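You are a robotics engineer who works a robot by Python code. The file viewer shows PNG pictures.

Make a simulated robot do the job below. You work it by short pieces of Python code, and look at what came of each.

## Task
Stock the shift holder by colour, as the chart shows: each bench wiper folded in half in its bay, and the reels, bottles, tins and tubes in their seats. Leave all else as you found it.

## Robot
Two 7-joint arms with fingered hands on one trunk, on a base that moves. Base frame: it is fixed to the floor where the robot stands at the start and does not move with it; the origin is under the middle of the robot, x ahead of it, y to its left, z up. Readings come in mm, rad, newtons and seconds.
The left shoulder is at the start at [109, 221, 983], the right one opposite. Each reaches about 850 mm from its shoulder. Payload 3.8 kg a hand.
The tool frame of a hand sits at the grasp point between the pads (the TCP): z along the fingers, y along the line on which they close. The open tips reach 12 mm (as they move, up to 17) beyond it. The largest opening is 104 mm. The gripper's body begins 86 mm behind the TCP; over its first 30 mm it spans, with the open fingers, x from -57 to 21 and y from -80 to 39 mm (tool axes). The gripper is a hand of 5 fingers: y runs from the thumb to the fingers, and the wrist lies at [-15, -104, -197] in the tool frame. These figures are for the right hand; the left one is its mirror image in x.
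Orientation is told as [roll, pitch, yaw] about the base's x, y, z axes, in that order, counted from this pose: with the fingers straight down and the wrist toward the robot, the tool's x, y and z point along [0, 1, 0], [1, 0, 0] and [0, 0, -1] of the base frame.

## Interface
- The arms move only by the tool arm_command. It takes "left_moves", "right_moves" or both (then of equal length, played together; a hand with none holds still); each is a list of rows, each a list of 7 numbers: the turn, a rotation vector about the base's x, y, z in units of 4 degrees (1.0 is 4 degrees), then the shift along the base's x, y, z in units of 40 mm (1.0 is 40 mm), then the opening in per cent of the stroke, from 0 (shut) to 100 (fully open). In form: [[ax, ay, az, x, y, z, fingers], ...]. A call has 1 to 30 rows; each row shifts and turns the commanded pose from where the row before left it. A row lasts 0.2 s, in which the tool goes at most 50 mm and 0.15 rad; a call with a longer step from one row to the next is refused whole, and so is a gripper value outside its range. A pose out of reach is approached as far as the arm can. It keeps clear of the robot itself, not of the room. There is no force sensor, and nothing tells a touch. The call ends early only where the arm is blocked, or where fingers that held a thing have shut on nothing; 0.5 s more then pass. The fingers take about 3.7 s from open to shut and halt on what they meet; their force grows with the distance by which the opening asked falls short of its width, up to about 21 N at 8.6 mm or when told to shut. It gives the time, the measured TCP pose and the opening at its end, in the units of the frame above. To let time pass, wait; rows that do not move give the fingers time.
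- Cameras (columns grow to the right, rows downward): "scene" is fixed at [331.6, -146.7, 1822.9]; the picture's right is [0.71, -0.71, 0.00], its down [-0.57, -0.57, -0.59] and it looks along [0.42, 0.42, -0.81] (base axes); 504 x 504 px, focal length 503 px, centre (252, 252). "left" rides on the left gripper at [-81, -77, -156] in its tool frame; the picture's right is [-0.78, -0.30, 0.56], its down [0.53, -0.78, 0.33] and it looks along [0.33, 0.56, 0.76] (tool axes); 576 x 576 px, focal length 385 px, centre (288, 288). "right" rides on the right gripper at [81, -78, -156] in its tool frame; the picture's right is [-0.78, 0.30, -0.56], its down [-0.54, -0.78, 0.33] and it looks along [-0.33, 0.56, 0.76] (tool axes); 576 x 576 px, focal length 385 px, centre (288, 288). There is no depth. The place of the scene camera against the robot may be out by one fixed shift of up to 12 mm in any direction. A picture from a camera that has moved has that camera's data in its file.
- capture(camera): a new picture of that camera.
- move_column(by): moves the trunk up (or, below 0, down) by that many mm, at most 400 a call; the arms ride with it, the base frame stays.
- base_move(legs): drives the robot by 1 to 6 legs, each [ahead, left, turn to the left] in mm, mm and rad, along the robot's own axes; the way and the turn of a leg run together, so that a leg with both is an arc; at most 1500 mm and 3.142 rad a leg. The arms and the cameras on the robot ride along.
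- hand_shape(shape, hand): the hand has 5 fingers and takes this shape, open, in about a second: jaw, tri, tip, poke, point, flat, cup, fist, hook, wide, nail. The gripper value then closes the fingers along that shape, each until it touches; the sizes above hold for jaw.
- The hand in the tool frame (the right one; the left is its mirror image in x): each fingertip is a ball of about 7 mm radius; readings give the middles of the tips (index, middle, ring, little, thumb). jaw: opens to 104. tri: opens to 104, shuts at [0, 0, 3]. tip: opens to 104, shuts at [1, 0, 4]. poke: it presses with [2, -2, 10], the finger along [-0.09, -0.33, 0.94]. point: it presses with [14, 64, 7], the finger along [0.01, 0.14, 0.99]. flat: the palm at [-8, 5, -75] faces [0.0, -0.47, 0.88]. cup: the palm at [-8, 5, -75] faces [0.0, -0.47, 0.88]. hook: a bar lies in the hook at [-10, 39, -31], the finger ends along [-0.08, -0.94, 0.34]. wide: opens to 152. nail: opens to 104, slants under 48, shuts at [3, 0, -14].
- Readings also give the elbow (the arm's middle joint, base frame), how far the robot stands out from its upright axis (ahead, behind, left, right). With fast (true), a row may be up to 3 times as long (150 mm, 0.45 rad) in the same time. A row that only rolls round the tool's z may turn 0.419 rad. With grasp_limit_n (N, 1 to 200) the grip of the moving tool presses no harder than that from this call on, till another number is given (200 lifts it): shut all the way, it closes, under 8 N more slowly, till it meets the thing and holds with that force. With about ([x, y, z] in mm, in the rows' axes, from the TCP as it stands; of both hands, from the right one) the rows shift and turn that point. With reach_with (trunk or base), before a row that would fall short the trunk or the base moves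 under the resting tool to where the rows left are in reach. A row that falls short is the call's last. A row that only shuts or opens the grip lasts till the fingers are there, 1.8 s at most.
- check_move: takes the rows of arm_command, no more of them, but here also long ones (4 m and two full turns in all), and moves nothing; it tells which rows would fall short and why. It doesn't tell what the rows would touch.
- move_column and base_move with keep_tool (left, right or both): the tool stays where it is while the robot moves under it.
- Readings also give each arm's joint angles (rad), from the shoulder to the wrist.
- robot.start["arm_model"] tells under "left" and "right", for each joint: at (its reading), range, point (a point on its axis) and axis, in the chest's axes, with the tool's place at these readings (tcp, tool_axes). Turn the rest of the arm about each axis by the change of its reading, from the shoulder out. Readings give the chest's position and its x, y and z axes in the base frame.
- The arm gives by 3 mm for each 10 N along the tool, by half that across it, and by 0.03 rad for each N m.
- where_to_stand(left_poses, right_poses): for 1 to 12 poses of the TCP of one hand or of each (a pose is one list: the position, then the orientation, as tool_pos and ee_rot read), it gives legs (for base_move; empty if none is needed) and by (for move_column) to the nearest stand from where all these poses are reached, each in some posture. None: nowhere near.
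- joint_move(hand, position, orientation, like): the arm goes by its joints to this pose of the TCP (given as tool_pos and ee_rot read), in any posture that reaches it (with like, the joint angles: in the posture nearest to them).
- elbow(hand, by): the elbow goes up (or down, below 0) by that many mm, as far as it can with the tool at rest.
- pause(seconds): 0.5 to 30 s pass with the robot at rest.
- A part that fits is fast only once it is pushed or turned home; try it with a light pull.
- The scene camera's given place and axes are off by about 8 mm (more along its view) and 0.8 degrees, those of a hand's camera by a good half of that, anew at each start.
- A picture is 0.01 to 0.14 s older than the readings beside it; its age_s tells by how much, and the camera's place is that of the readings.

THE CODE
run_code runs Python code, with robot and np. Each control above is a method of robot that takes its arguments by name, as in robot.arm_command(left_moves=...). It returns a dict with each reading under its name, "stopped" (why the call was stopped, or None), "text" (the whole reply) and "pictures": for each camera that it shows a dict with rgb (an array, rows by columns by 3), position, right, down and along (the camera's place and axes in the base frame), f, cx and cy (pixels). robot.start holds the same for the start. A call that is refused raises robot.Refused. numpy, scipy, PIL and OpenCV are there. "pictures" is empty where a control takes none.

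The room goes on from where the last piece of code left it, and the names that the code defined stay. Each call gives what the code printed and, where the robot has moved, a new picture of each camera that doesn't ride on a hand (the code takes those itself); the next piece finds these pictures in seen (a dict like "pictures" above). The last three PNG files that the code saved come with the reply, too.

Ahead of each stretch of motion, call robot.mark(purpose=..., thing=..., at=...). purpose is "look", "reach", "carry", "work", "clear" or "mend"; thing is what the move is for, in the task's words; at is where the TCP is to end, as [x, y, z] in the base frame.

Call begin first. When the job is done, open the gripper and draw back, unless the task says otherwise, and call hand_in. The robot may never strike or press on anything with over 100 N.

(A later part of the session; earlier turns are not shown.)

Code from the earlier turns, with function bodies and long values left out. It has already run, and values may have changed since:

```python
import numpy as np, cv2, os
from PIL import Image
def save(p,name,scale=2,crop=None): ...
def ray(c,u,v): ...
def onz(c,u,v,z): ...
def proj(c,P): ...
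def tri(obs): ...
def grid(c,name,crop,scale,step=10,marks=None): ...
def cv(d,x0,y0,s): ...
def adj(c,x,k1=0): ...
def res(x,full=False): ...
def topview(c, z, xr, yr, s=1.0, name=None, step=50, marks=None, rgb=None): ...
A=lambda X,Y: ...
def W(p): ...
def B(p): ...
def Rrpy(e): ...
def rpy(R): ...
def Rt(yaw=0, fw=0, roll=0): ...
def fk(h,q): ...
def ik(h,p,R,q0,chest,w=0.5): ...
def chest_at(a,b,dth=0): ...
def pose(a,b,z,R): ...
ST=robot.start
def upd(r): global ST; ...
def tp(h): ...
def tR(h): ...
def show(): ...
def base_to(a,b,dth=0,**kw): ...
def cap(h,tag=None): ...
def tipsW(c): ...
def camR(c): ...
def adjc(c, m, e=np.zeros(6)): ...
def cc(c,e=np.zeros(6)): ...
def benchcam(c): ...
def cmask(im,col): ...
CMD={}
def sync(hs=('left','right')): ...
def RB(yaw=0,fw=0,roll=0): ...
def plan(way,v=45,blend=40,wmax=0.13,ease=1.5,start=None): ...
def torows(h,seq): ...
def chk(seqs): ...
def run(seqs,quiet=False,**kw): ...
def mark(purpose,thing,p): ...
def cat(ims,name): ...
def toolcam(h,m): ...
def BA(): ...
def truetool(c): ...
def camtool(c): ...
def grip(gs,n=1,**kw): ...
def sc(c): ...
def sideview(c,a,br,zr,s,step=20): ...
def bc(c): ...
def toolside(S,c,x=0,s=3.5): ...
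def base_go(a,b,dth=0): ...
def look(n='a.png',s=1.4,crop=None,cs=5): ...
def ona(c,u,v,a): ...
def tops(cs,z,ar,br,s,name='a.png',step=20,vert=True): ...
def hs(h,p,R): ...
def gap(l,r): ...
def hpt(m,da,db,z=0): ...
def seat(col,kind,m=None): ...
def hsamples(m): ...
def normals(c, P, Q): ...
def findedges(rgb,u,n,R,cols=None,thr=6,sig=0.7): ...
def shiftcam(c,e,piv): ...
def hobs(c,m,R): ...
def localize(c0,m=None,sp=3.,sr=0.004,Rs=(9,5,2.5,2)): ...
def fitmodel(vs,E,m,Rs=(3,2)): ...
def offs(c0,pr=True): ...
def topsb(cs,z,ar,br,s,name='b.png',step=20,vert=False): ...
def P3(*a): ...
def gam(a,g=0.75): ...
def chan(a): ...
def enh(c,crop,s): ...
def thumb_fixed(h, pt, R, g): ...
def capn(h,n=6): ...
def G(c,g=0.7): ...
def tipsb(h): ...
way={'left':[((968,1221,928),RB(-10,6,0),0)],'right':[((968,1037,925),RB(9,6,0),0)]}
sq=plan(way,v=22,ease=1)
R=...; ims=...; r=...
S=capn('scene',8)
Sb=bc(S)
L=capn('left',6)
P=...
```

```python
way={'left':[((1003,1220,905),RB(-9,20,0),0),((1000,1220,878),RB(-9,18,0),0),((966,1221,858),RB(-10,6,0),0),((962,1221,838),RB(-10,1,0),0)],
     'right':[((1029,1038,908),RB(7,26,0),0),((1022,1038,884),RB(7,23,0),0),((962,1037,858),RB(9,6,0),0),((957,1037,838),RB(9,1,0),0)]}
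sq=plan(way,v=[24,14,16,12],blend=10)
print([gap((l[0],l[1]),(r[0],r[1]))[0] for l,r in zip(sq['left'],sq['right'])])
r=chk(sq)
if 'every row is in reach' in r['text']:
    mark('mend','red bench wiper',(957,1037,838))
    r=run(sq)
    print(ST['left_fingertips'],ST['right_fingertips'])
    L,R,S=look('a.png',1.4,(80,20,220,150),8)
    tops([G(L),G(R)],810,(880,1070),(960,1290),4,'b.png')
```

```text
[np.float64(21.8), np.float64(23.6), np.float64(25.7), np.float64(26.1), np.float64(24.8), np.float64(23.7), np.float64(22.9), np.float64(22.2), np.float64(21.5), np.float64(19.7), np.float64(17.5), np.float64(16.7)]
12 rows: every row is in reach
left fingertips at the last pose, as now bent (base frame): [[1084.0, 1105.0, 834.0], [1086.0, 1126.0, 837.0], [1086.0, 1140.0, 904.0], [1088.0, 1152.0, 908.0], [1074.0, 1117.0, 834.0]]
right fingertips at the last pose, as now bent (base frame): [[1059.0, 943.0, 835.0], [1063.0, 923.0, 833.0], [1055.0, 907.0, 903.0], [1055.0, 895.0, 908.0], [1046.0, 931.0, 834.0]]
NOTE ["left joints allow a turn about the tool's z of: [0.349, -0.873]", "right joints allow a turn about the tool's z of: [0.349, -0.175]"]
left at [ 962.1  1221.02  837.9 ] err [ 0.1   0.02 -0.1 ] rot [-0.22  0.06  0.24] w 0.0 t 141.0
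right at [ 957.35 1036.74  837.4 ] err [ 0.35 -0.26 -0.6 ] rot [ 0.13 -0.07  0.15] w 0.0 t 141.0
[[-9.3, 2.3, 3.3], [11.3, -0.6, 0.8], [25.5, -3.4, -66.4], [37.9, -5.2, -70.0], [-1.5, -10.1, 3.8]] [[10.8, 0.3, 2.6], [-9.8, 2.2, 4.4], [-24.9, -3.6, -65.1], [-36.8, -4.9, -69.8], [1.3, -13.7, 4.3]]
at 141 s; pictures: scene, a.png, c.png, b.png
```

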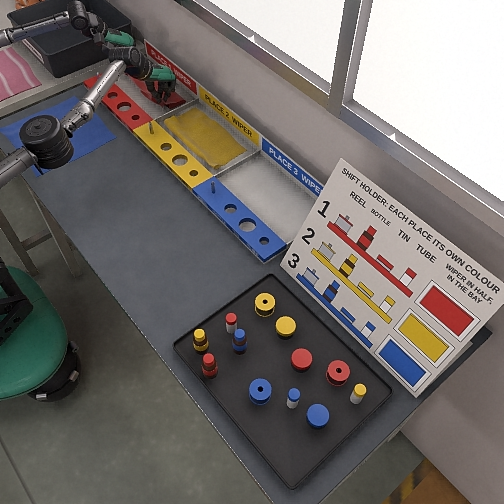

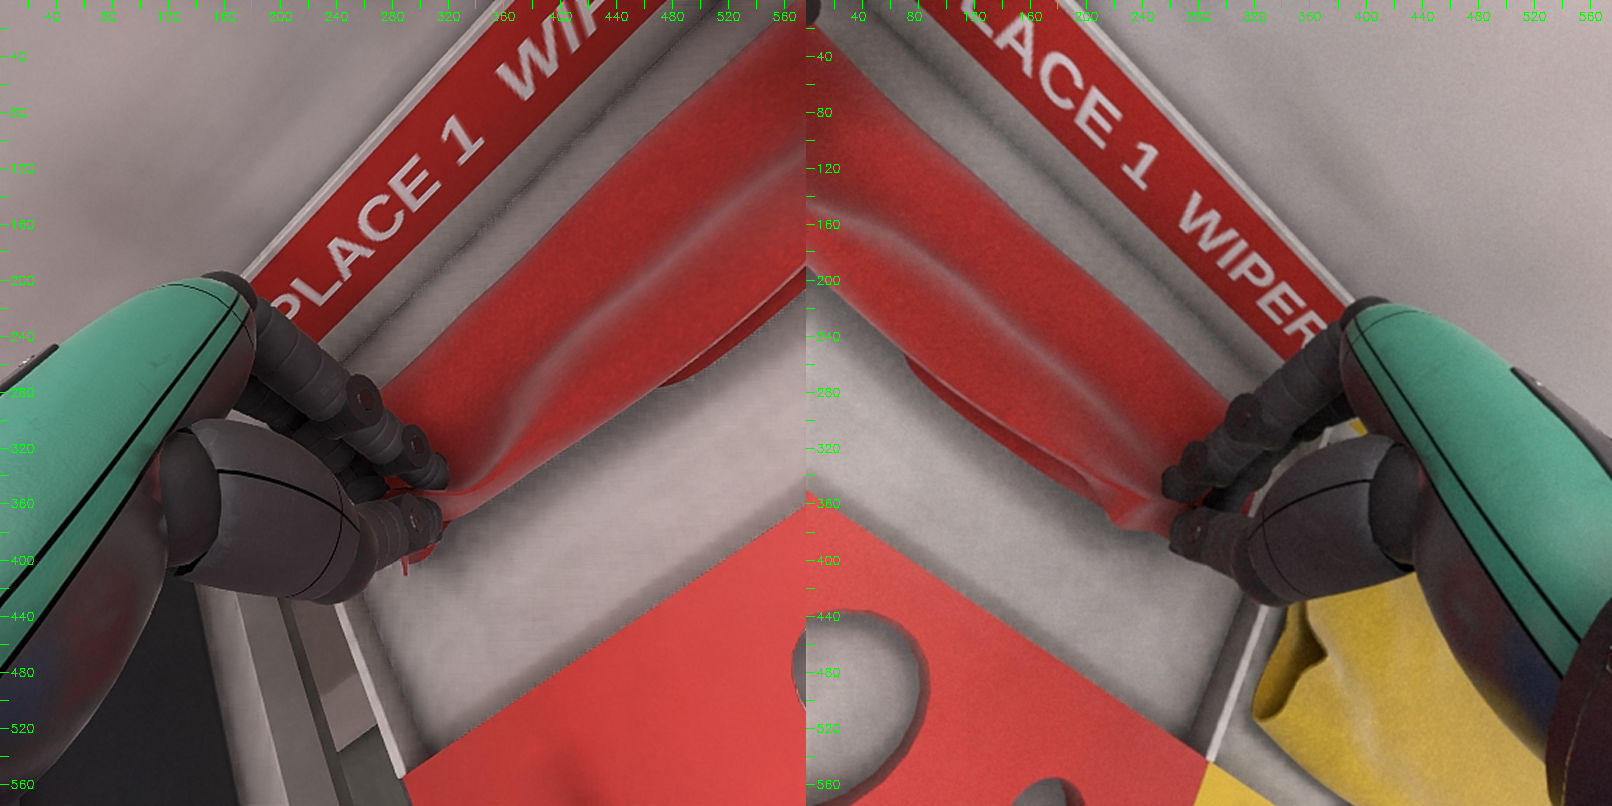

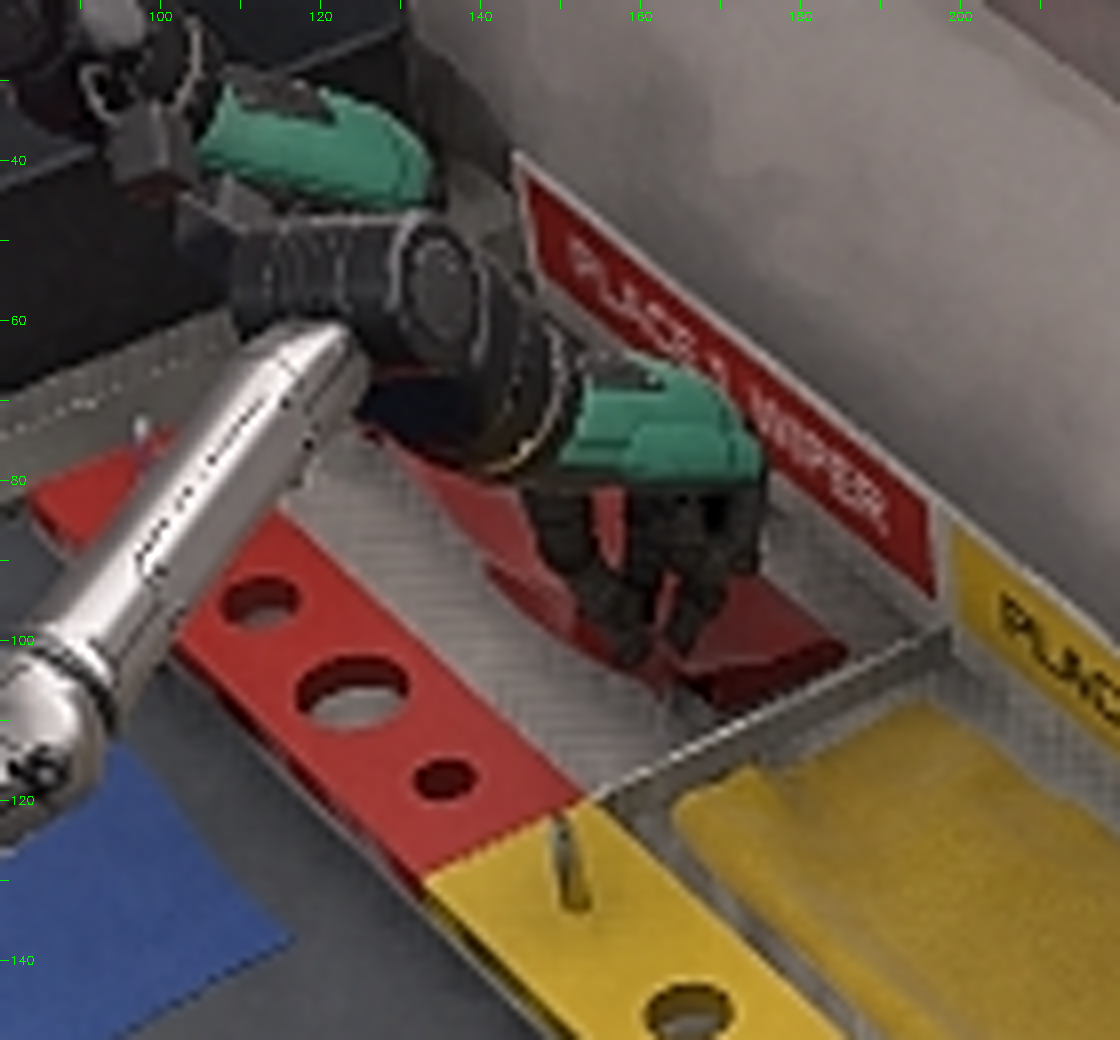

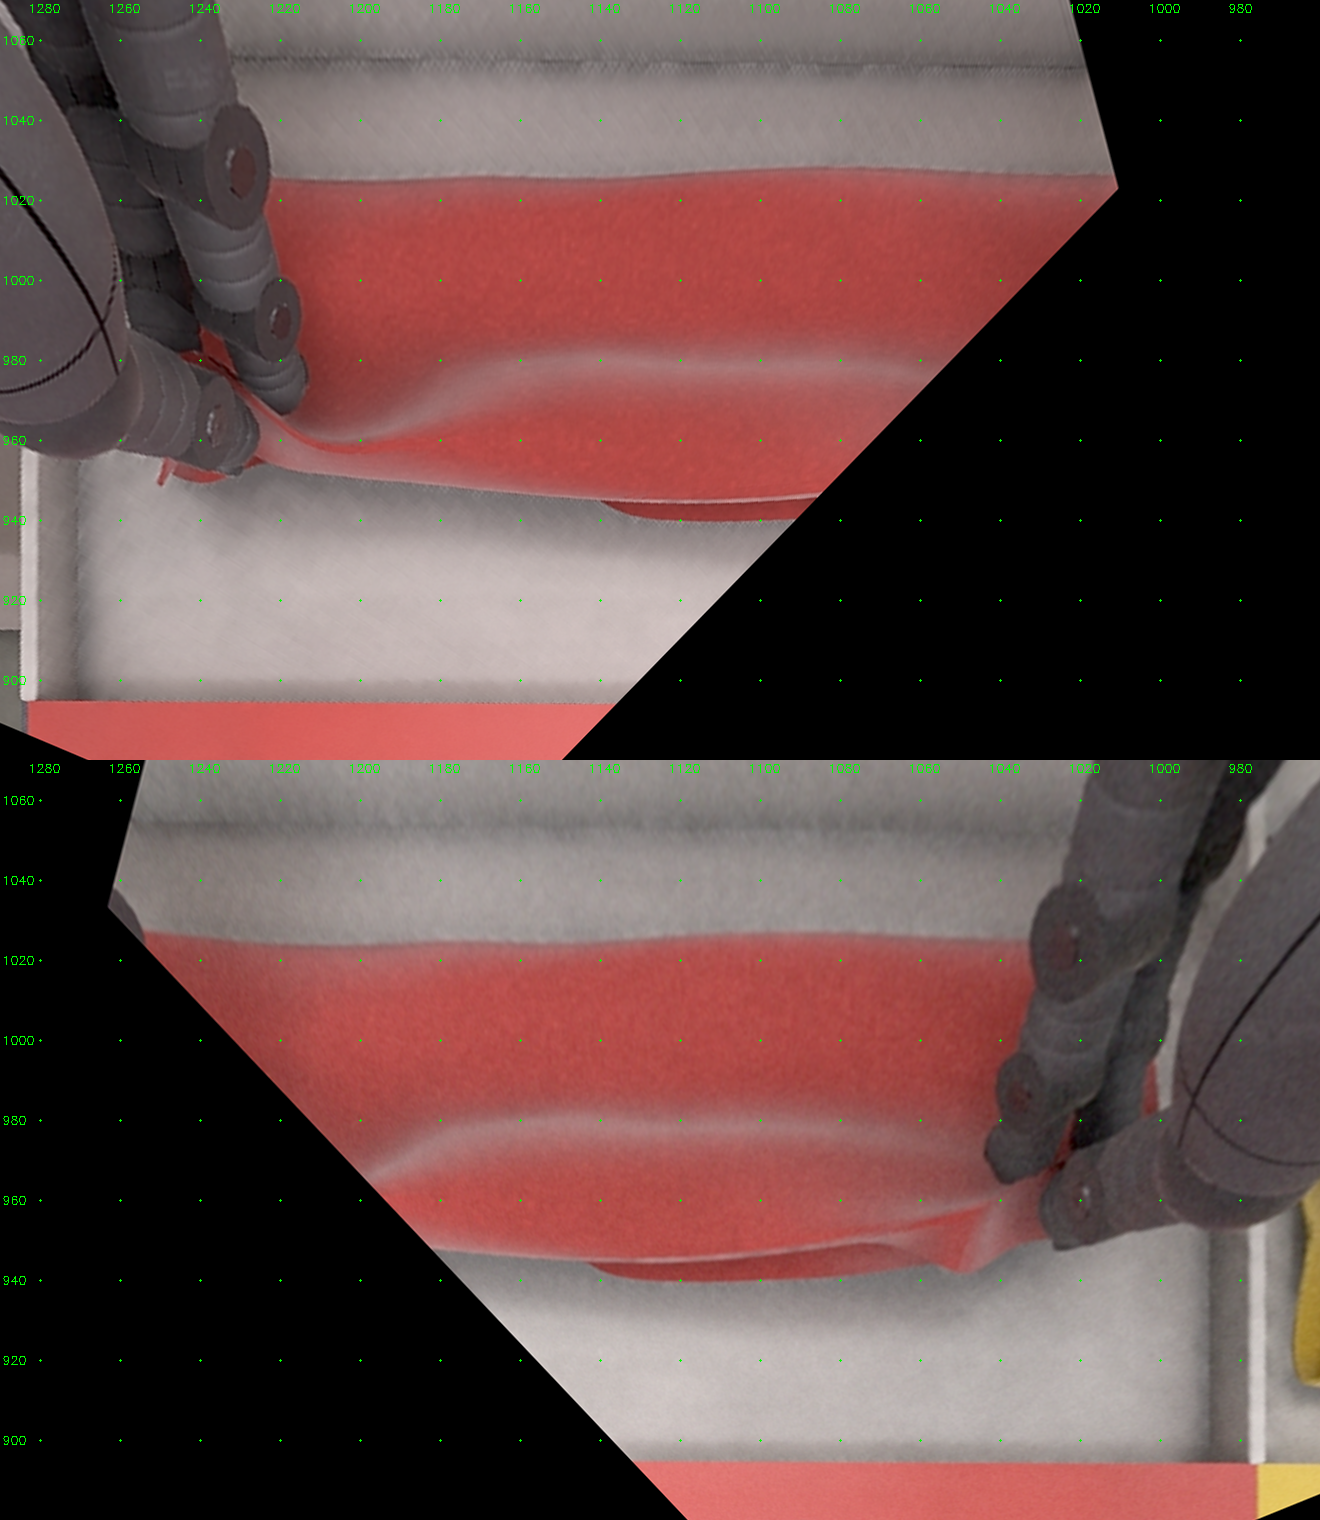

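```python
S=capn('scene',8); Sb=bc(S)
grid(G(S,.6),'c.png',(125,70,195,120),18,5)
L=capn('left',4);R=capn('right',4)
cat([grid(G(L,.6),'a.png',(260,230,576,430),3,20),grid(G(R,.6),'a.png',(0,230,316,430),3,20)],'a.png')
```

```text
at 141 s; pictures: c.png, a.png
```

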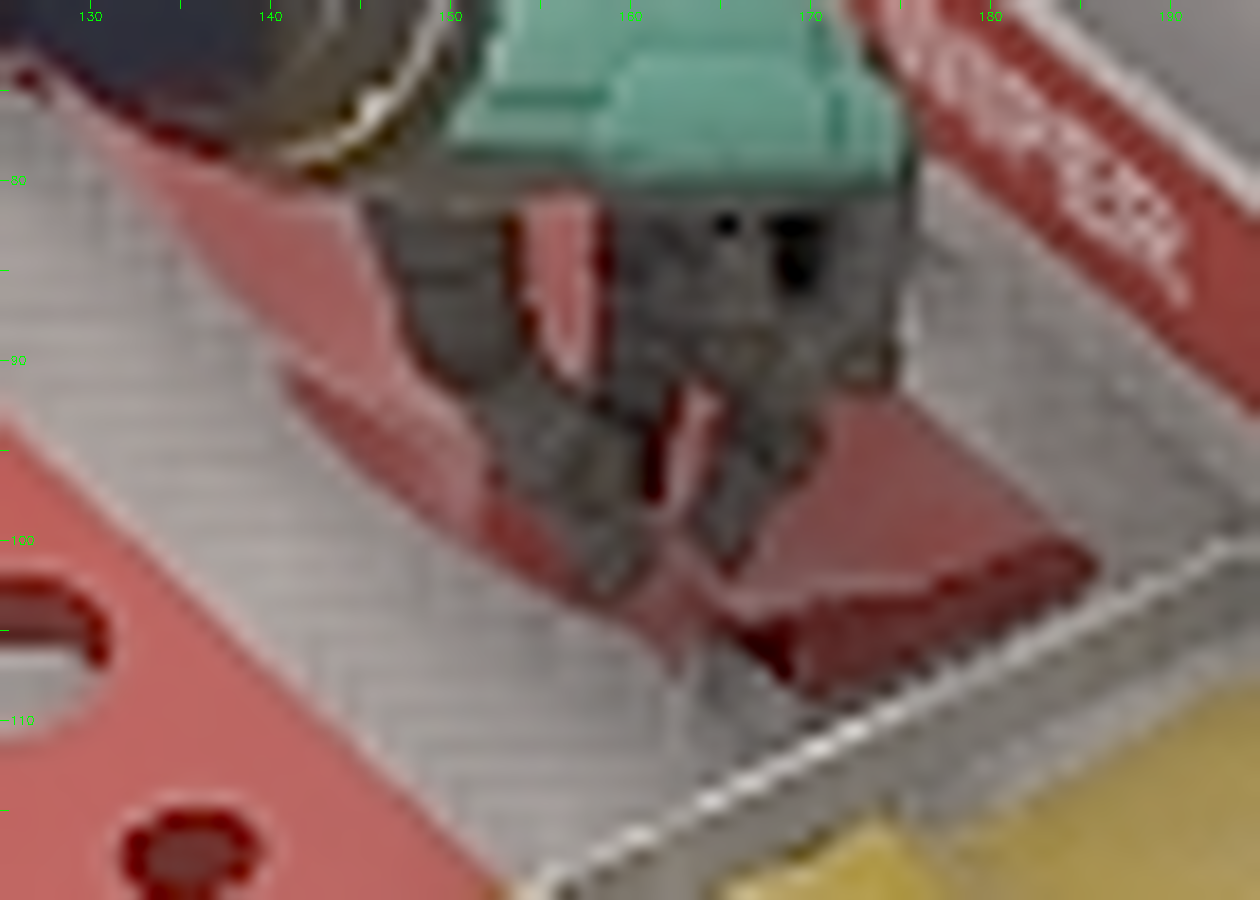

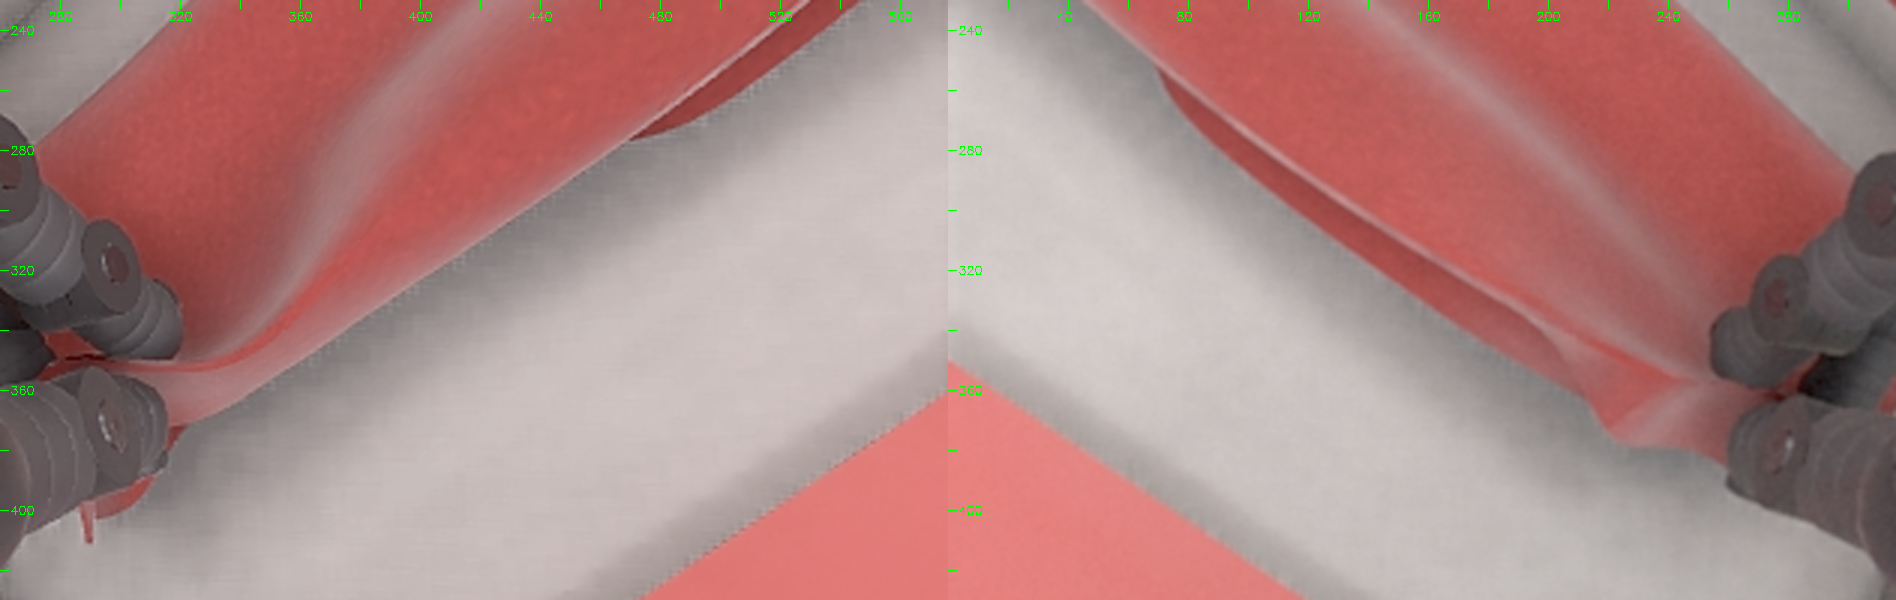

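```python
seqs={}
for h,p1,R1 in(('left',np.array([974,1222,829.]),RB(-10,1,0)),('right',np.array([970,1038,828.]),RB(9,1,0))):
    p0=CMD[h][0]; s=[((p0+p1)/2,R1,0),(p1,R1,0)]
    y=R1[:,1]*[1,1,0]
    for k in range(1,8): s.append((p1-y*3.2*k+[0,0,max(0,k-4)*4],R1,50))
    pe=s[-1][0]
    s+= [(pe+[-2,0,14],R1,50),(pe+[-6,0,34],R1,50),(pe+[-10,0,50],R1,50)]
    seqs[h]=s; print(h,pe,s[-1][0])
mark('clear','red bench wiper',seqs['right'][-1][0])
r=run(seqs)
L,R,S=look('a.png',1.4,(80,20,220,150),8)
tops([G(L),G(R)],810,(880,1070),(960,1290),4,'b.png')
```

```text
left [ 951.94 1225.89  841.  ] [ 941.94 1225.89  891.  ]
right [ 947.88 1034.5   840.  ] [ 937.88 1034.5   890.  ]
NOTE ["left joints allow a turn about the tool's z of: [0.524, -1.047]", "right joints allow a turn about the tool's z of: [0.524, -0.175]"]
left at [ 942.32 1226.61  891.1 ] err [0.37 0.72 0.1 ] rot [-0.11  0.05  0.24] w 52.2 t 143.8
right at [ 934.59 1033.27  890.8 ] err [-3.29 -1.23  0.8 ] rot [-0.08 -0.22  0.15] w 51.9 t 143.8
at 144 s; pictures: scene, a.png, c.png, b.png
```

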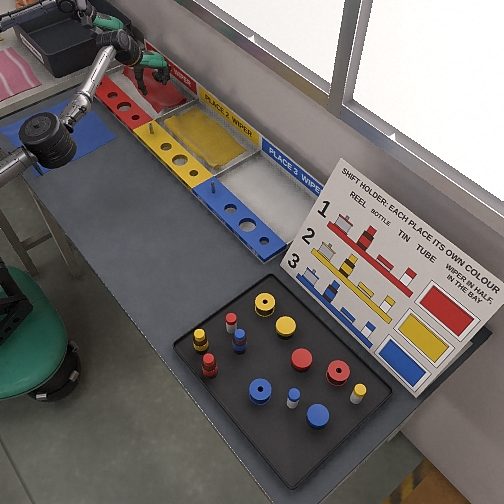

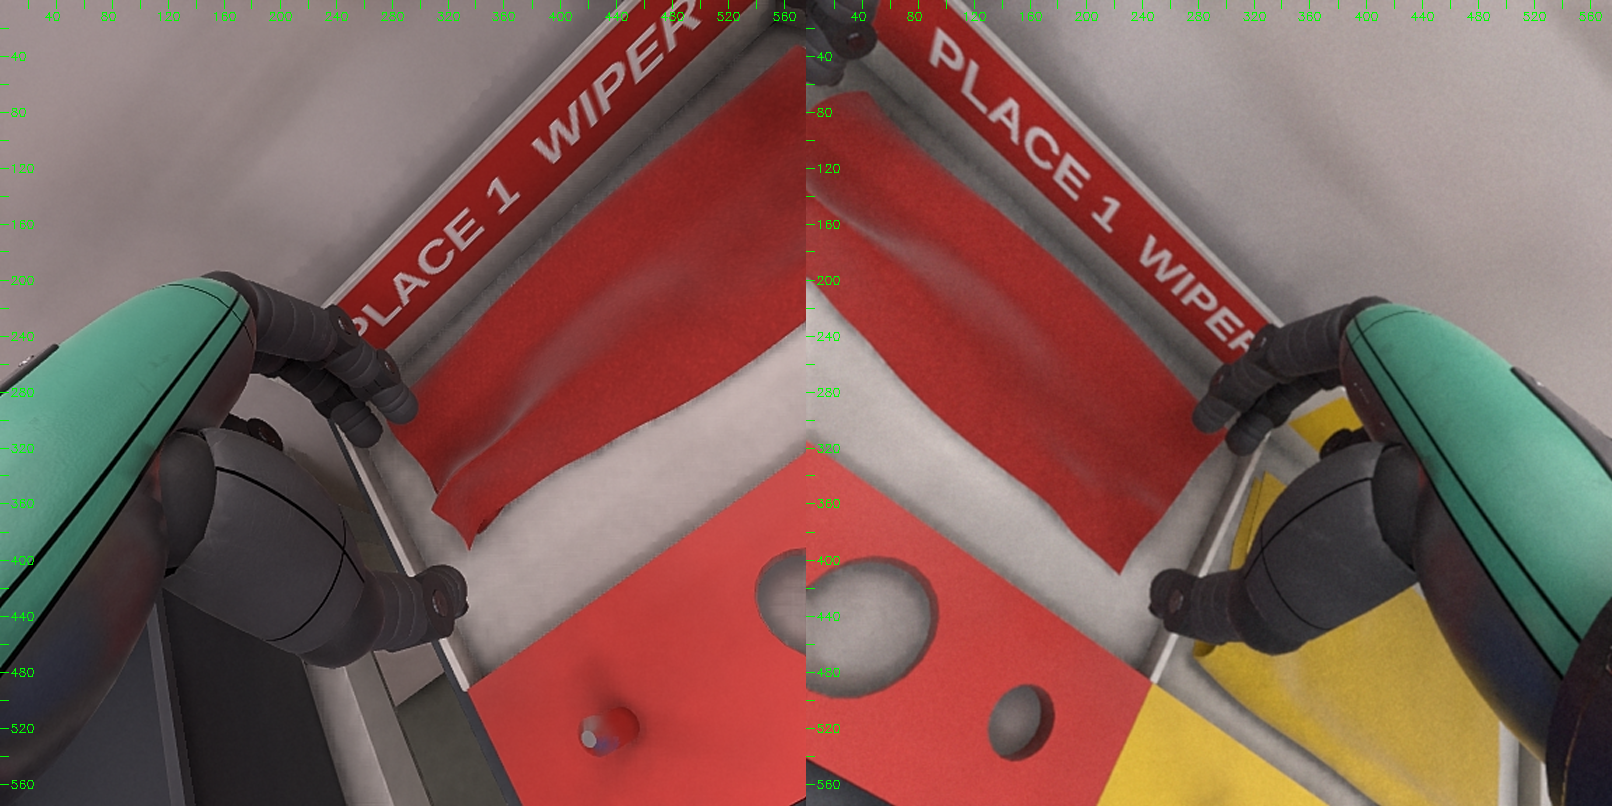

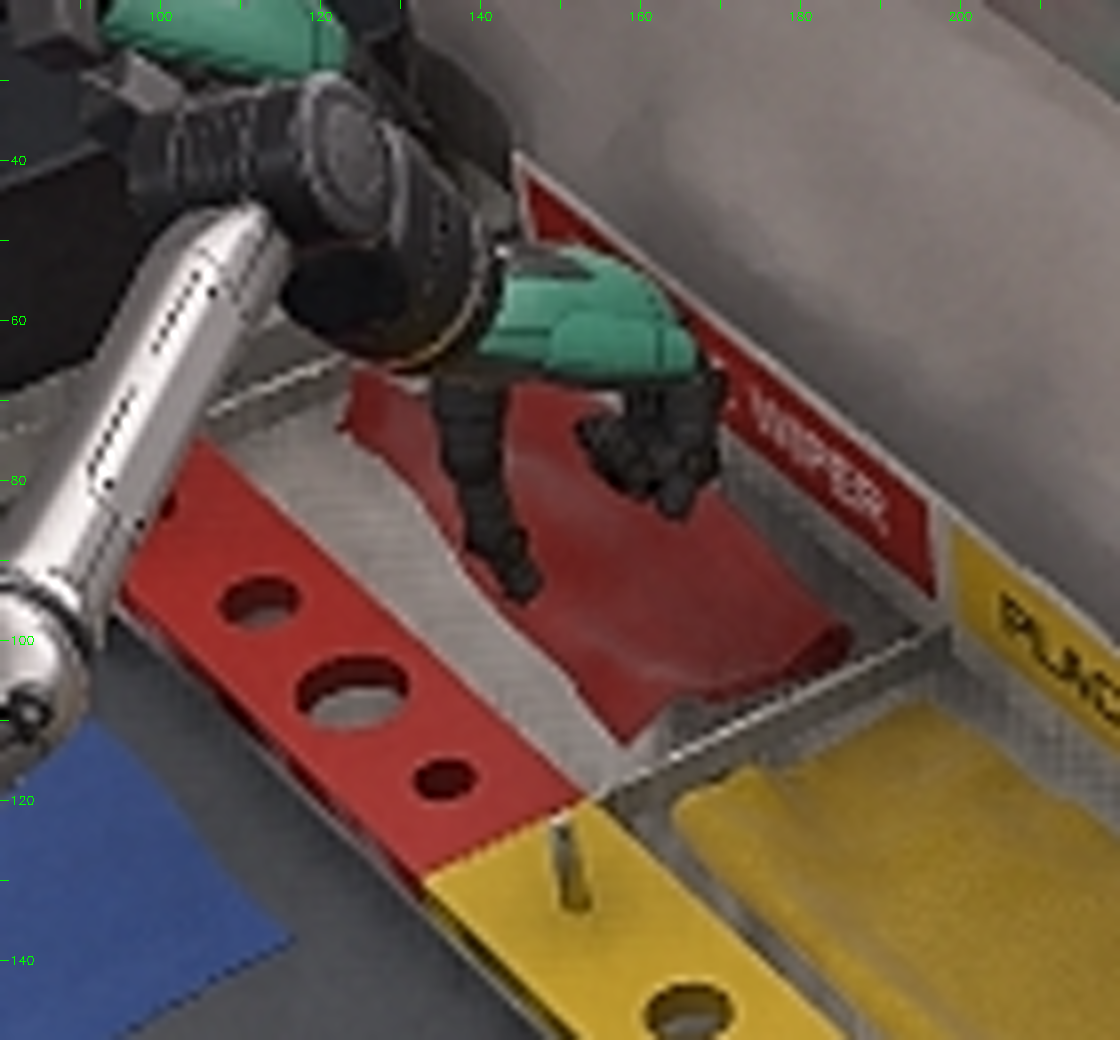

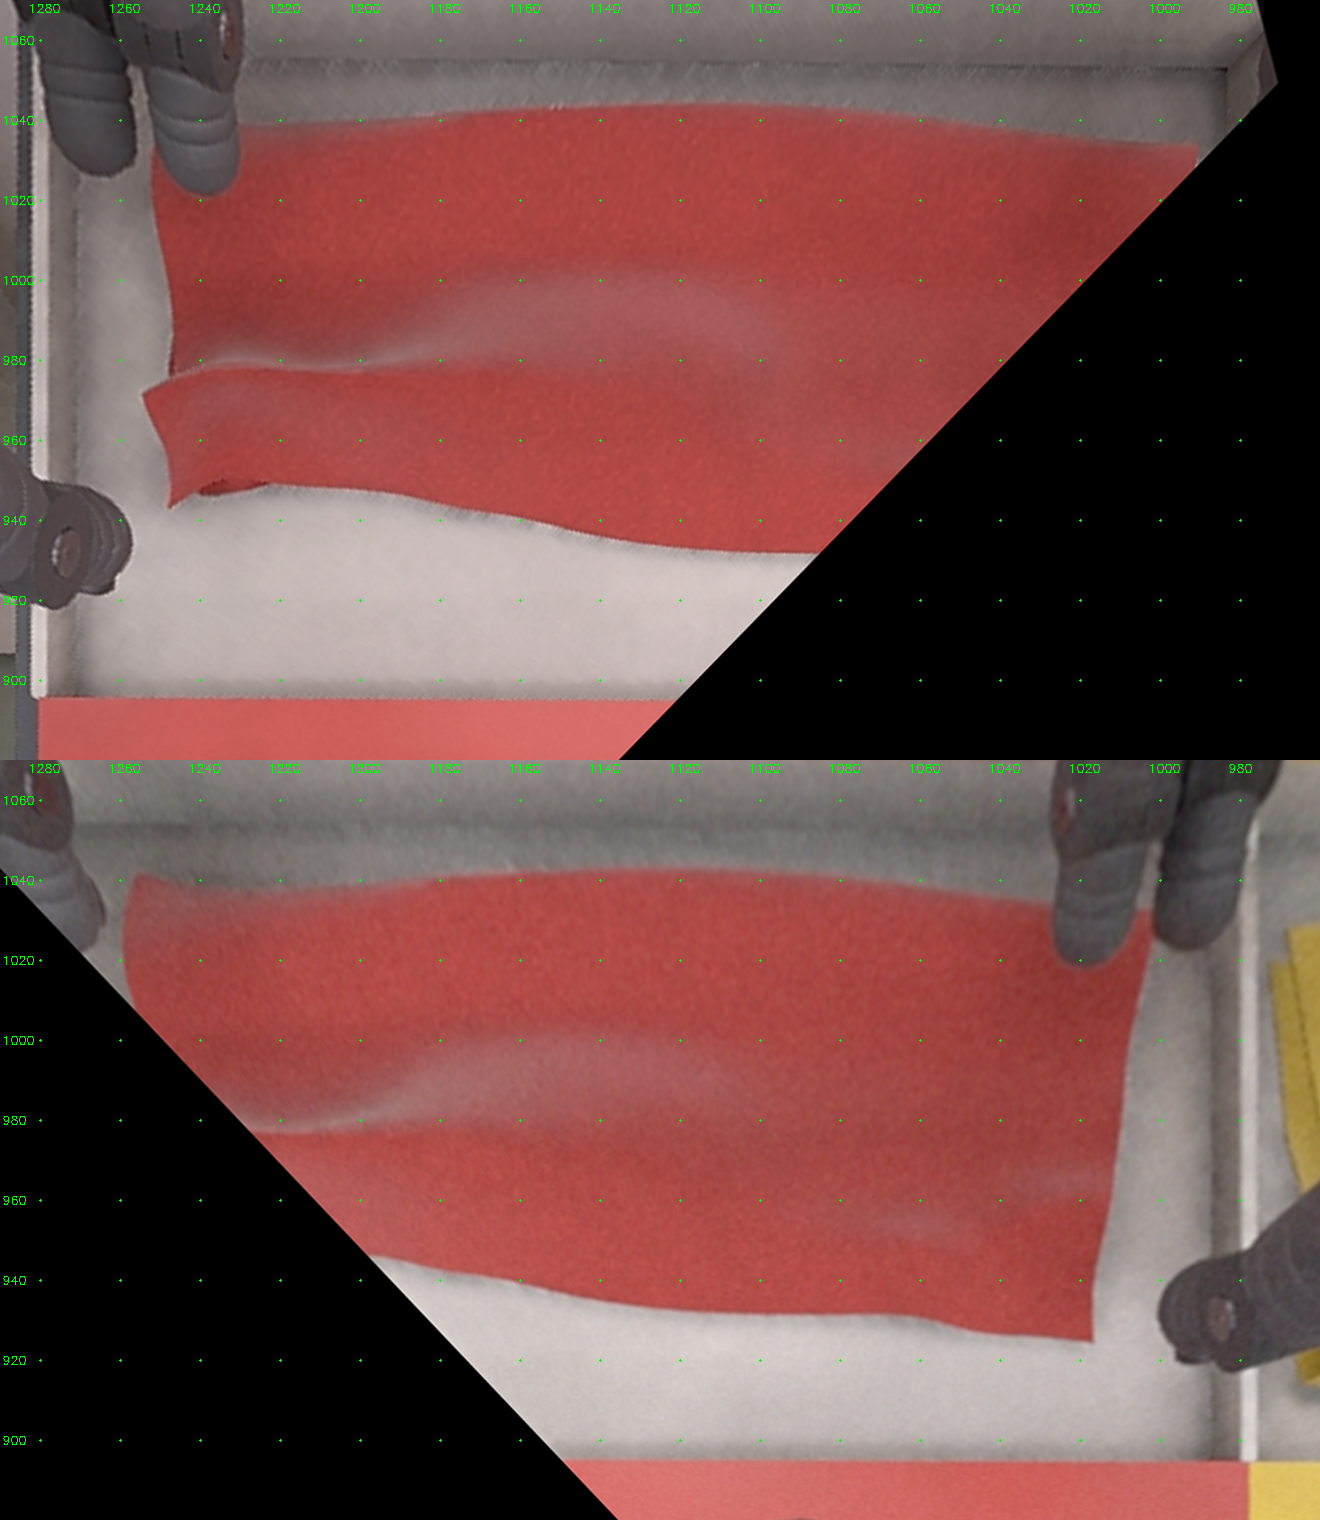

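```python
S=capn('scene',10); Sb=bc(S)
cat([grid(G(S,.6),'c.png',(145,85,195,120),18,5),grid(G(S,.6),'c.png',(110,55,160,90),18,5)],'c.png')
L=capn('left',5);R=capn('right',5)
cat([grid(G(L,.6),'a.png',(270,270,420,410),6,20),grid(G(R,.6),'a.png',(170,280,320,420),6,20)],'a.png')
Lb=bc(L)
for z in (815,820,825,830,835): print(z,onz(Lb,308.5,364,z).round(1),proj(Sb,onz(Lb,308.5,364,z)).round(1))
```

```text
815 [ 968.7 1252.3  815. ] [128.2  69. ]
820 [ 966.  1250.3  820. ] [127.5  68.3]
825 [ 963.3 1248.4  825. ] [126.9  67.5]
830 [ 960.7 1246.5  830. ] [126.2  66.7]
835 [ 958.  1244.6  835. ] [125.5  65.9]
at 144 s; pictures: c.png, a.png
```

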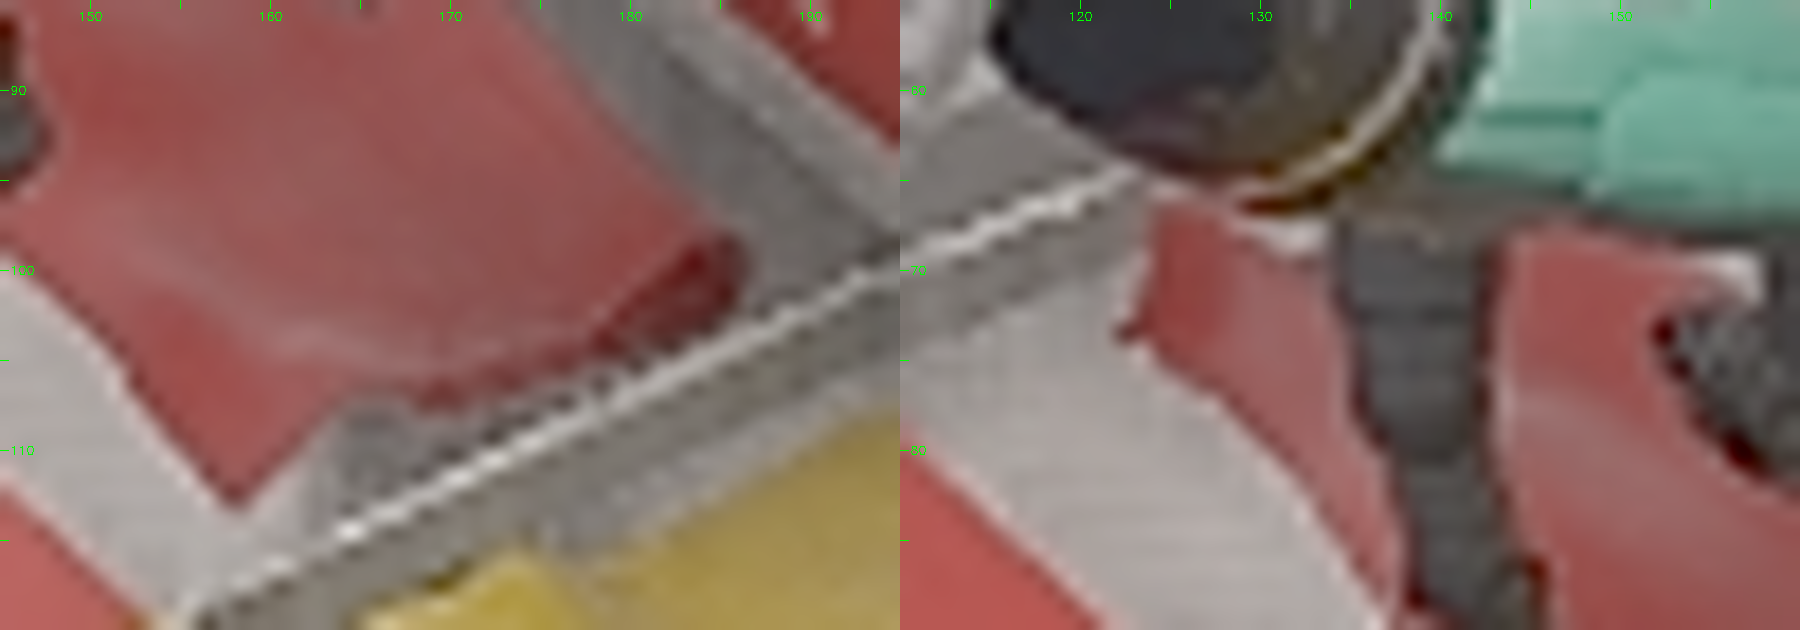

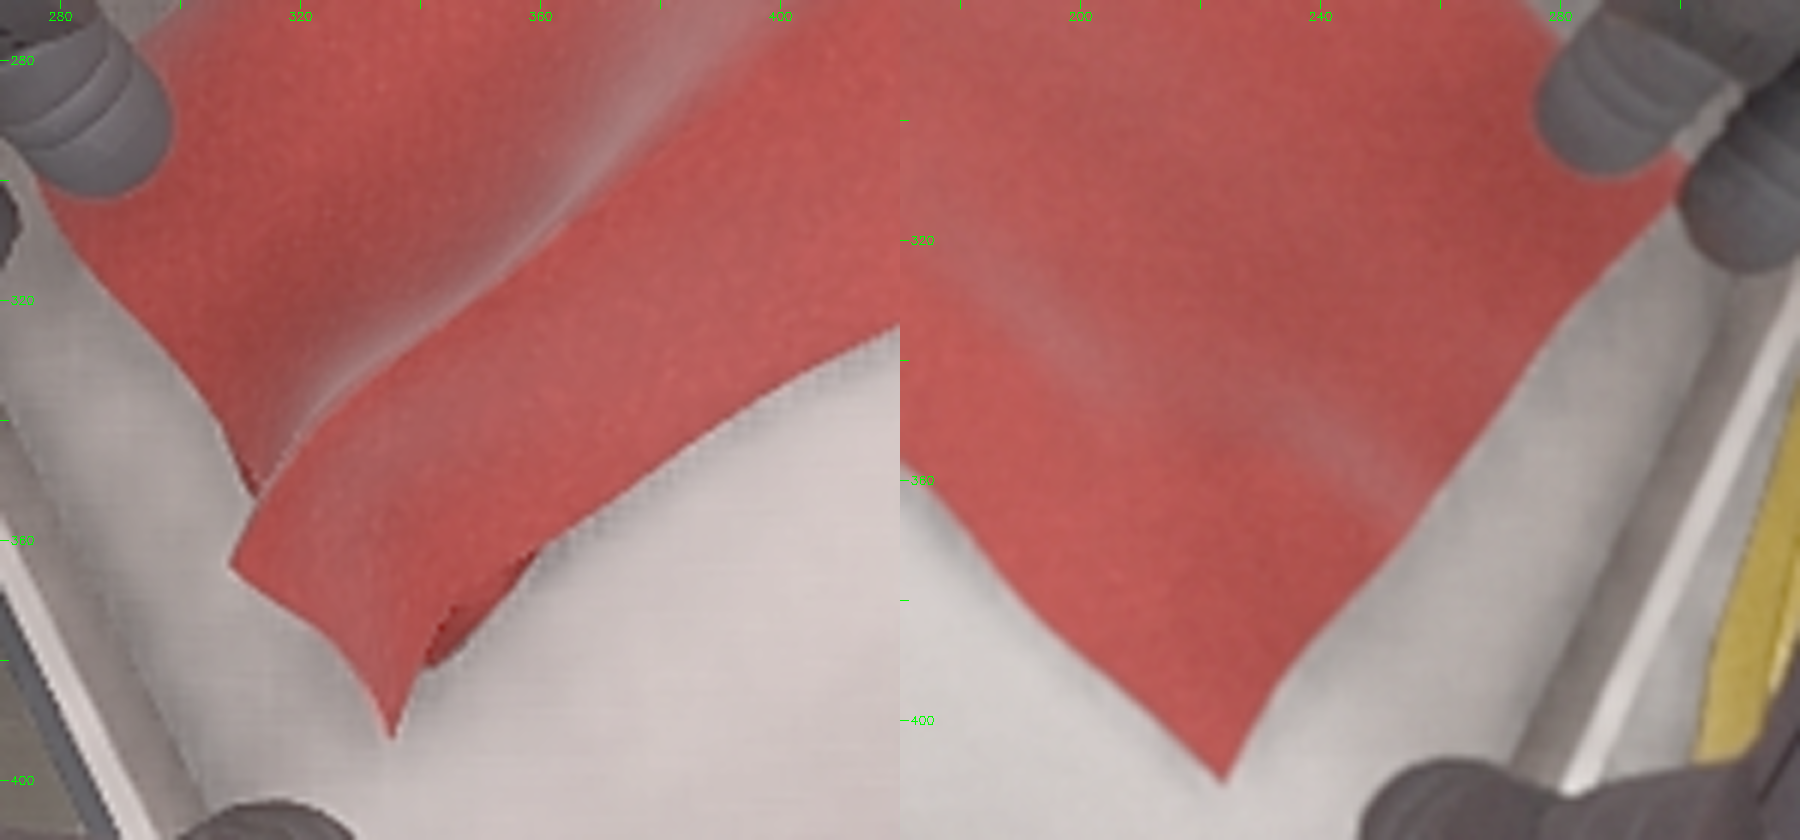

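```python
Rl=RB(-10,14,0)
def tf(pt): return thumb_fixed('left',np.array(pt,float)+[1.5,-2.3,0],Rl,50)
way={'left':[(tf((950,1228,845)),Rl,50),(tf((950,1228,823)),Rl,50),(tf((942,1228,816.8)),Rl,50),(tf((929,1228,816.8)),Rl,50),(tf((926,1228,835)),Rl,50),((935,1226,900),RB(-10,4,0),50)]}
sq=plan(way,v=[26,12,6,6,14,30],blend=[10,2,2,2,8,8],ease=1)
print([gap((l[0],l[1]),CMD['right'][:2])[0] for l in sq['left']])
print(np.round([s[0]+s[1]@np.array([0,-34,3]) for s in sq['left']],1))
r=chk(sq)
if 'every row is in reach' in r['text']:
    mark('work','red bench wiper',tf((929,1228,816.8)))
    r=run(sq)
    L,R,S=look('a.png',1.4,(80,20,220,150),8)
    tops([G(L),G(R)],810,(880,1070),(960,1290),4,'b.png')
```

```text
[np.float64(25.1), np.float64(34.4), np.float64(48.5), np.float64(57.1), np.float64(62.0), np.float64(64.4), np.float64(64.7), np.float64(64.9), np.float64(56.9), np.float64(39.9), np.float64(27.3), np.float64(26.7)]
[[ 918.3 1230.4  877.6]
 [ 938.1 1227.6  858. ]
 [ 951.  1225.8  839.6]
 [ 951.5 1225.7  827.5]
 [ 948.4 1225.7  820.6]
 [ 943.7 1225.7  817.2]
 [ 938.  1225.7  816.8]
 [ 932.2 1225.7  816.8]
 [ 928.7 1225.7  827.9]
 [ 920.5 1227.4  851. ]
 [ 908.  1230.4  880.1]
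 [ 901.8 1231.9  894.6]]
12 rows: every row is in reach
left fingertips at the last pose, as now bent (base frame): [[1087.0, 1105.0, 898.0], [1092.0, 1123.0, 898.0], [1053.0, 1150.0, 954.0], [1054.0, 1162.0, 961.0], [1025.0, 1132.0, 894.0]]
NOTE ["left joints allow a turn about the tool's z of: [0.698, -1.222]"]
left at [ 935.36 1225.88  900.  ] err [ 0.36 -0.12  0.  ] rot [-0.05 -0.29 -0.05] w 52.1 t 146.7
at 147 s; pictures: scene, a.png, c.png, b.png
```

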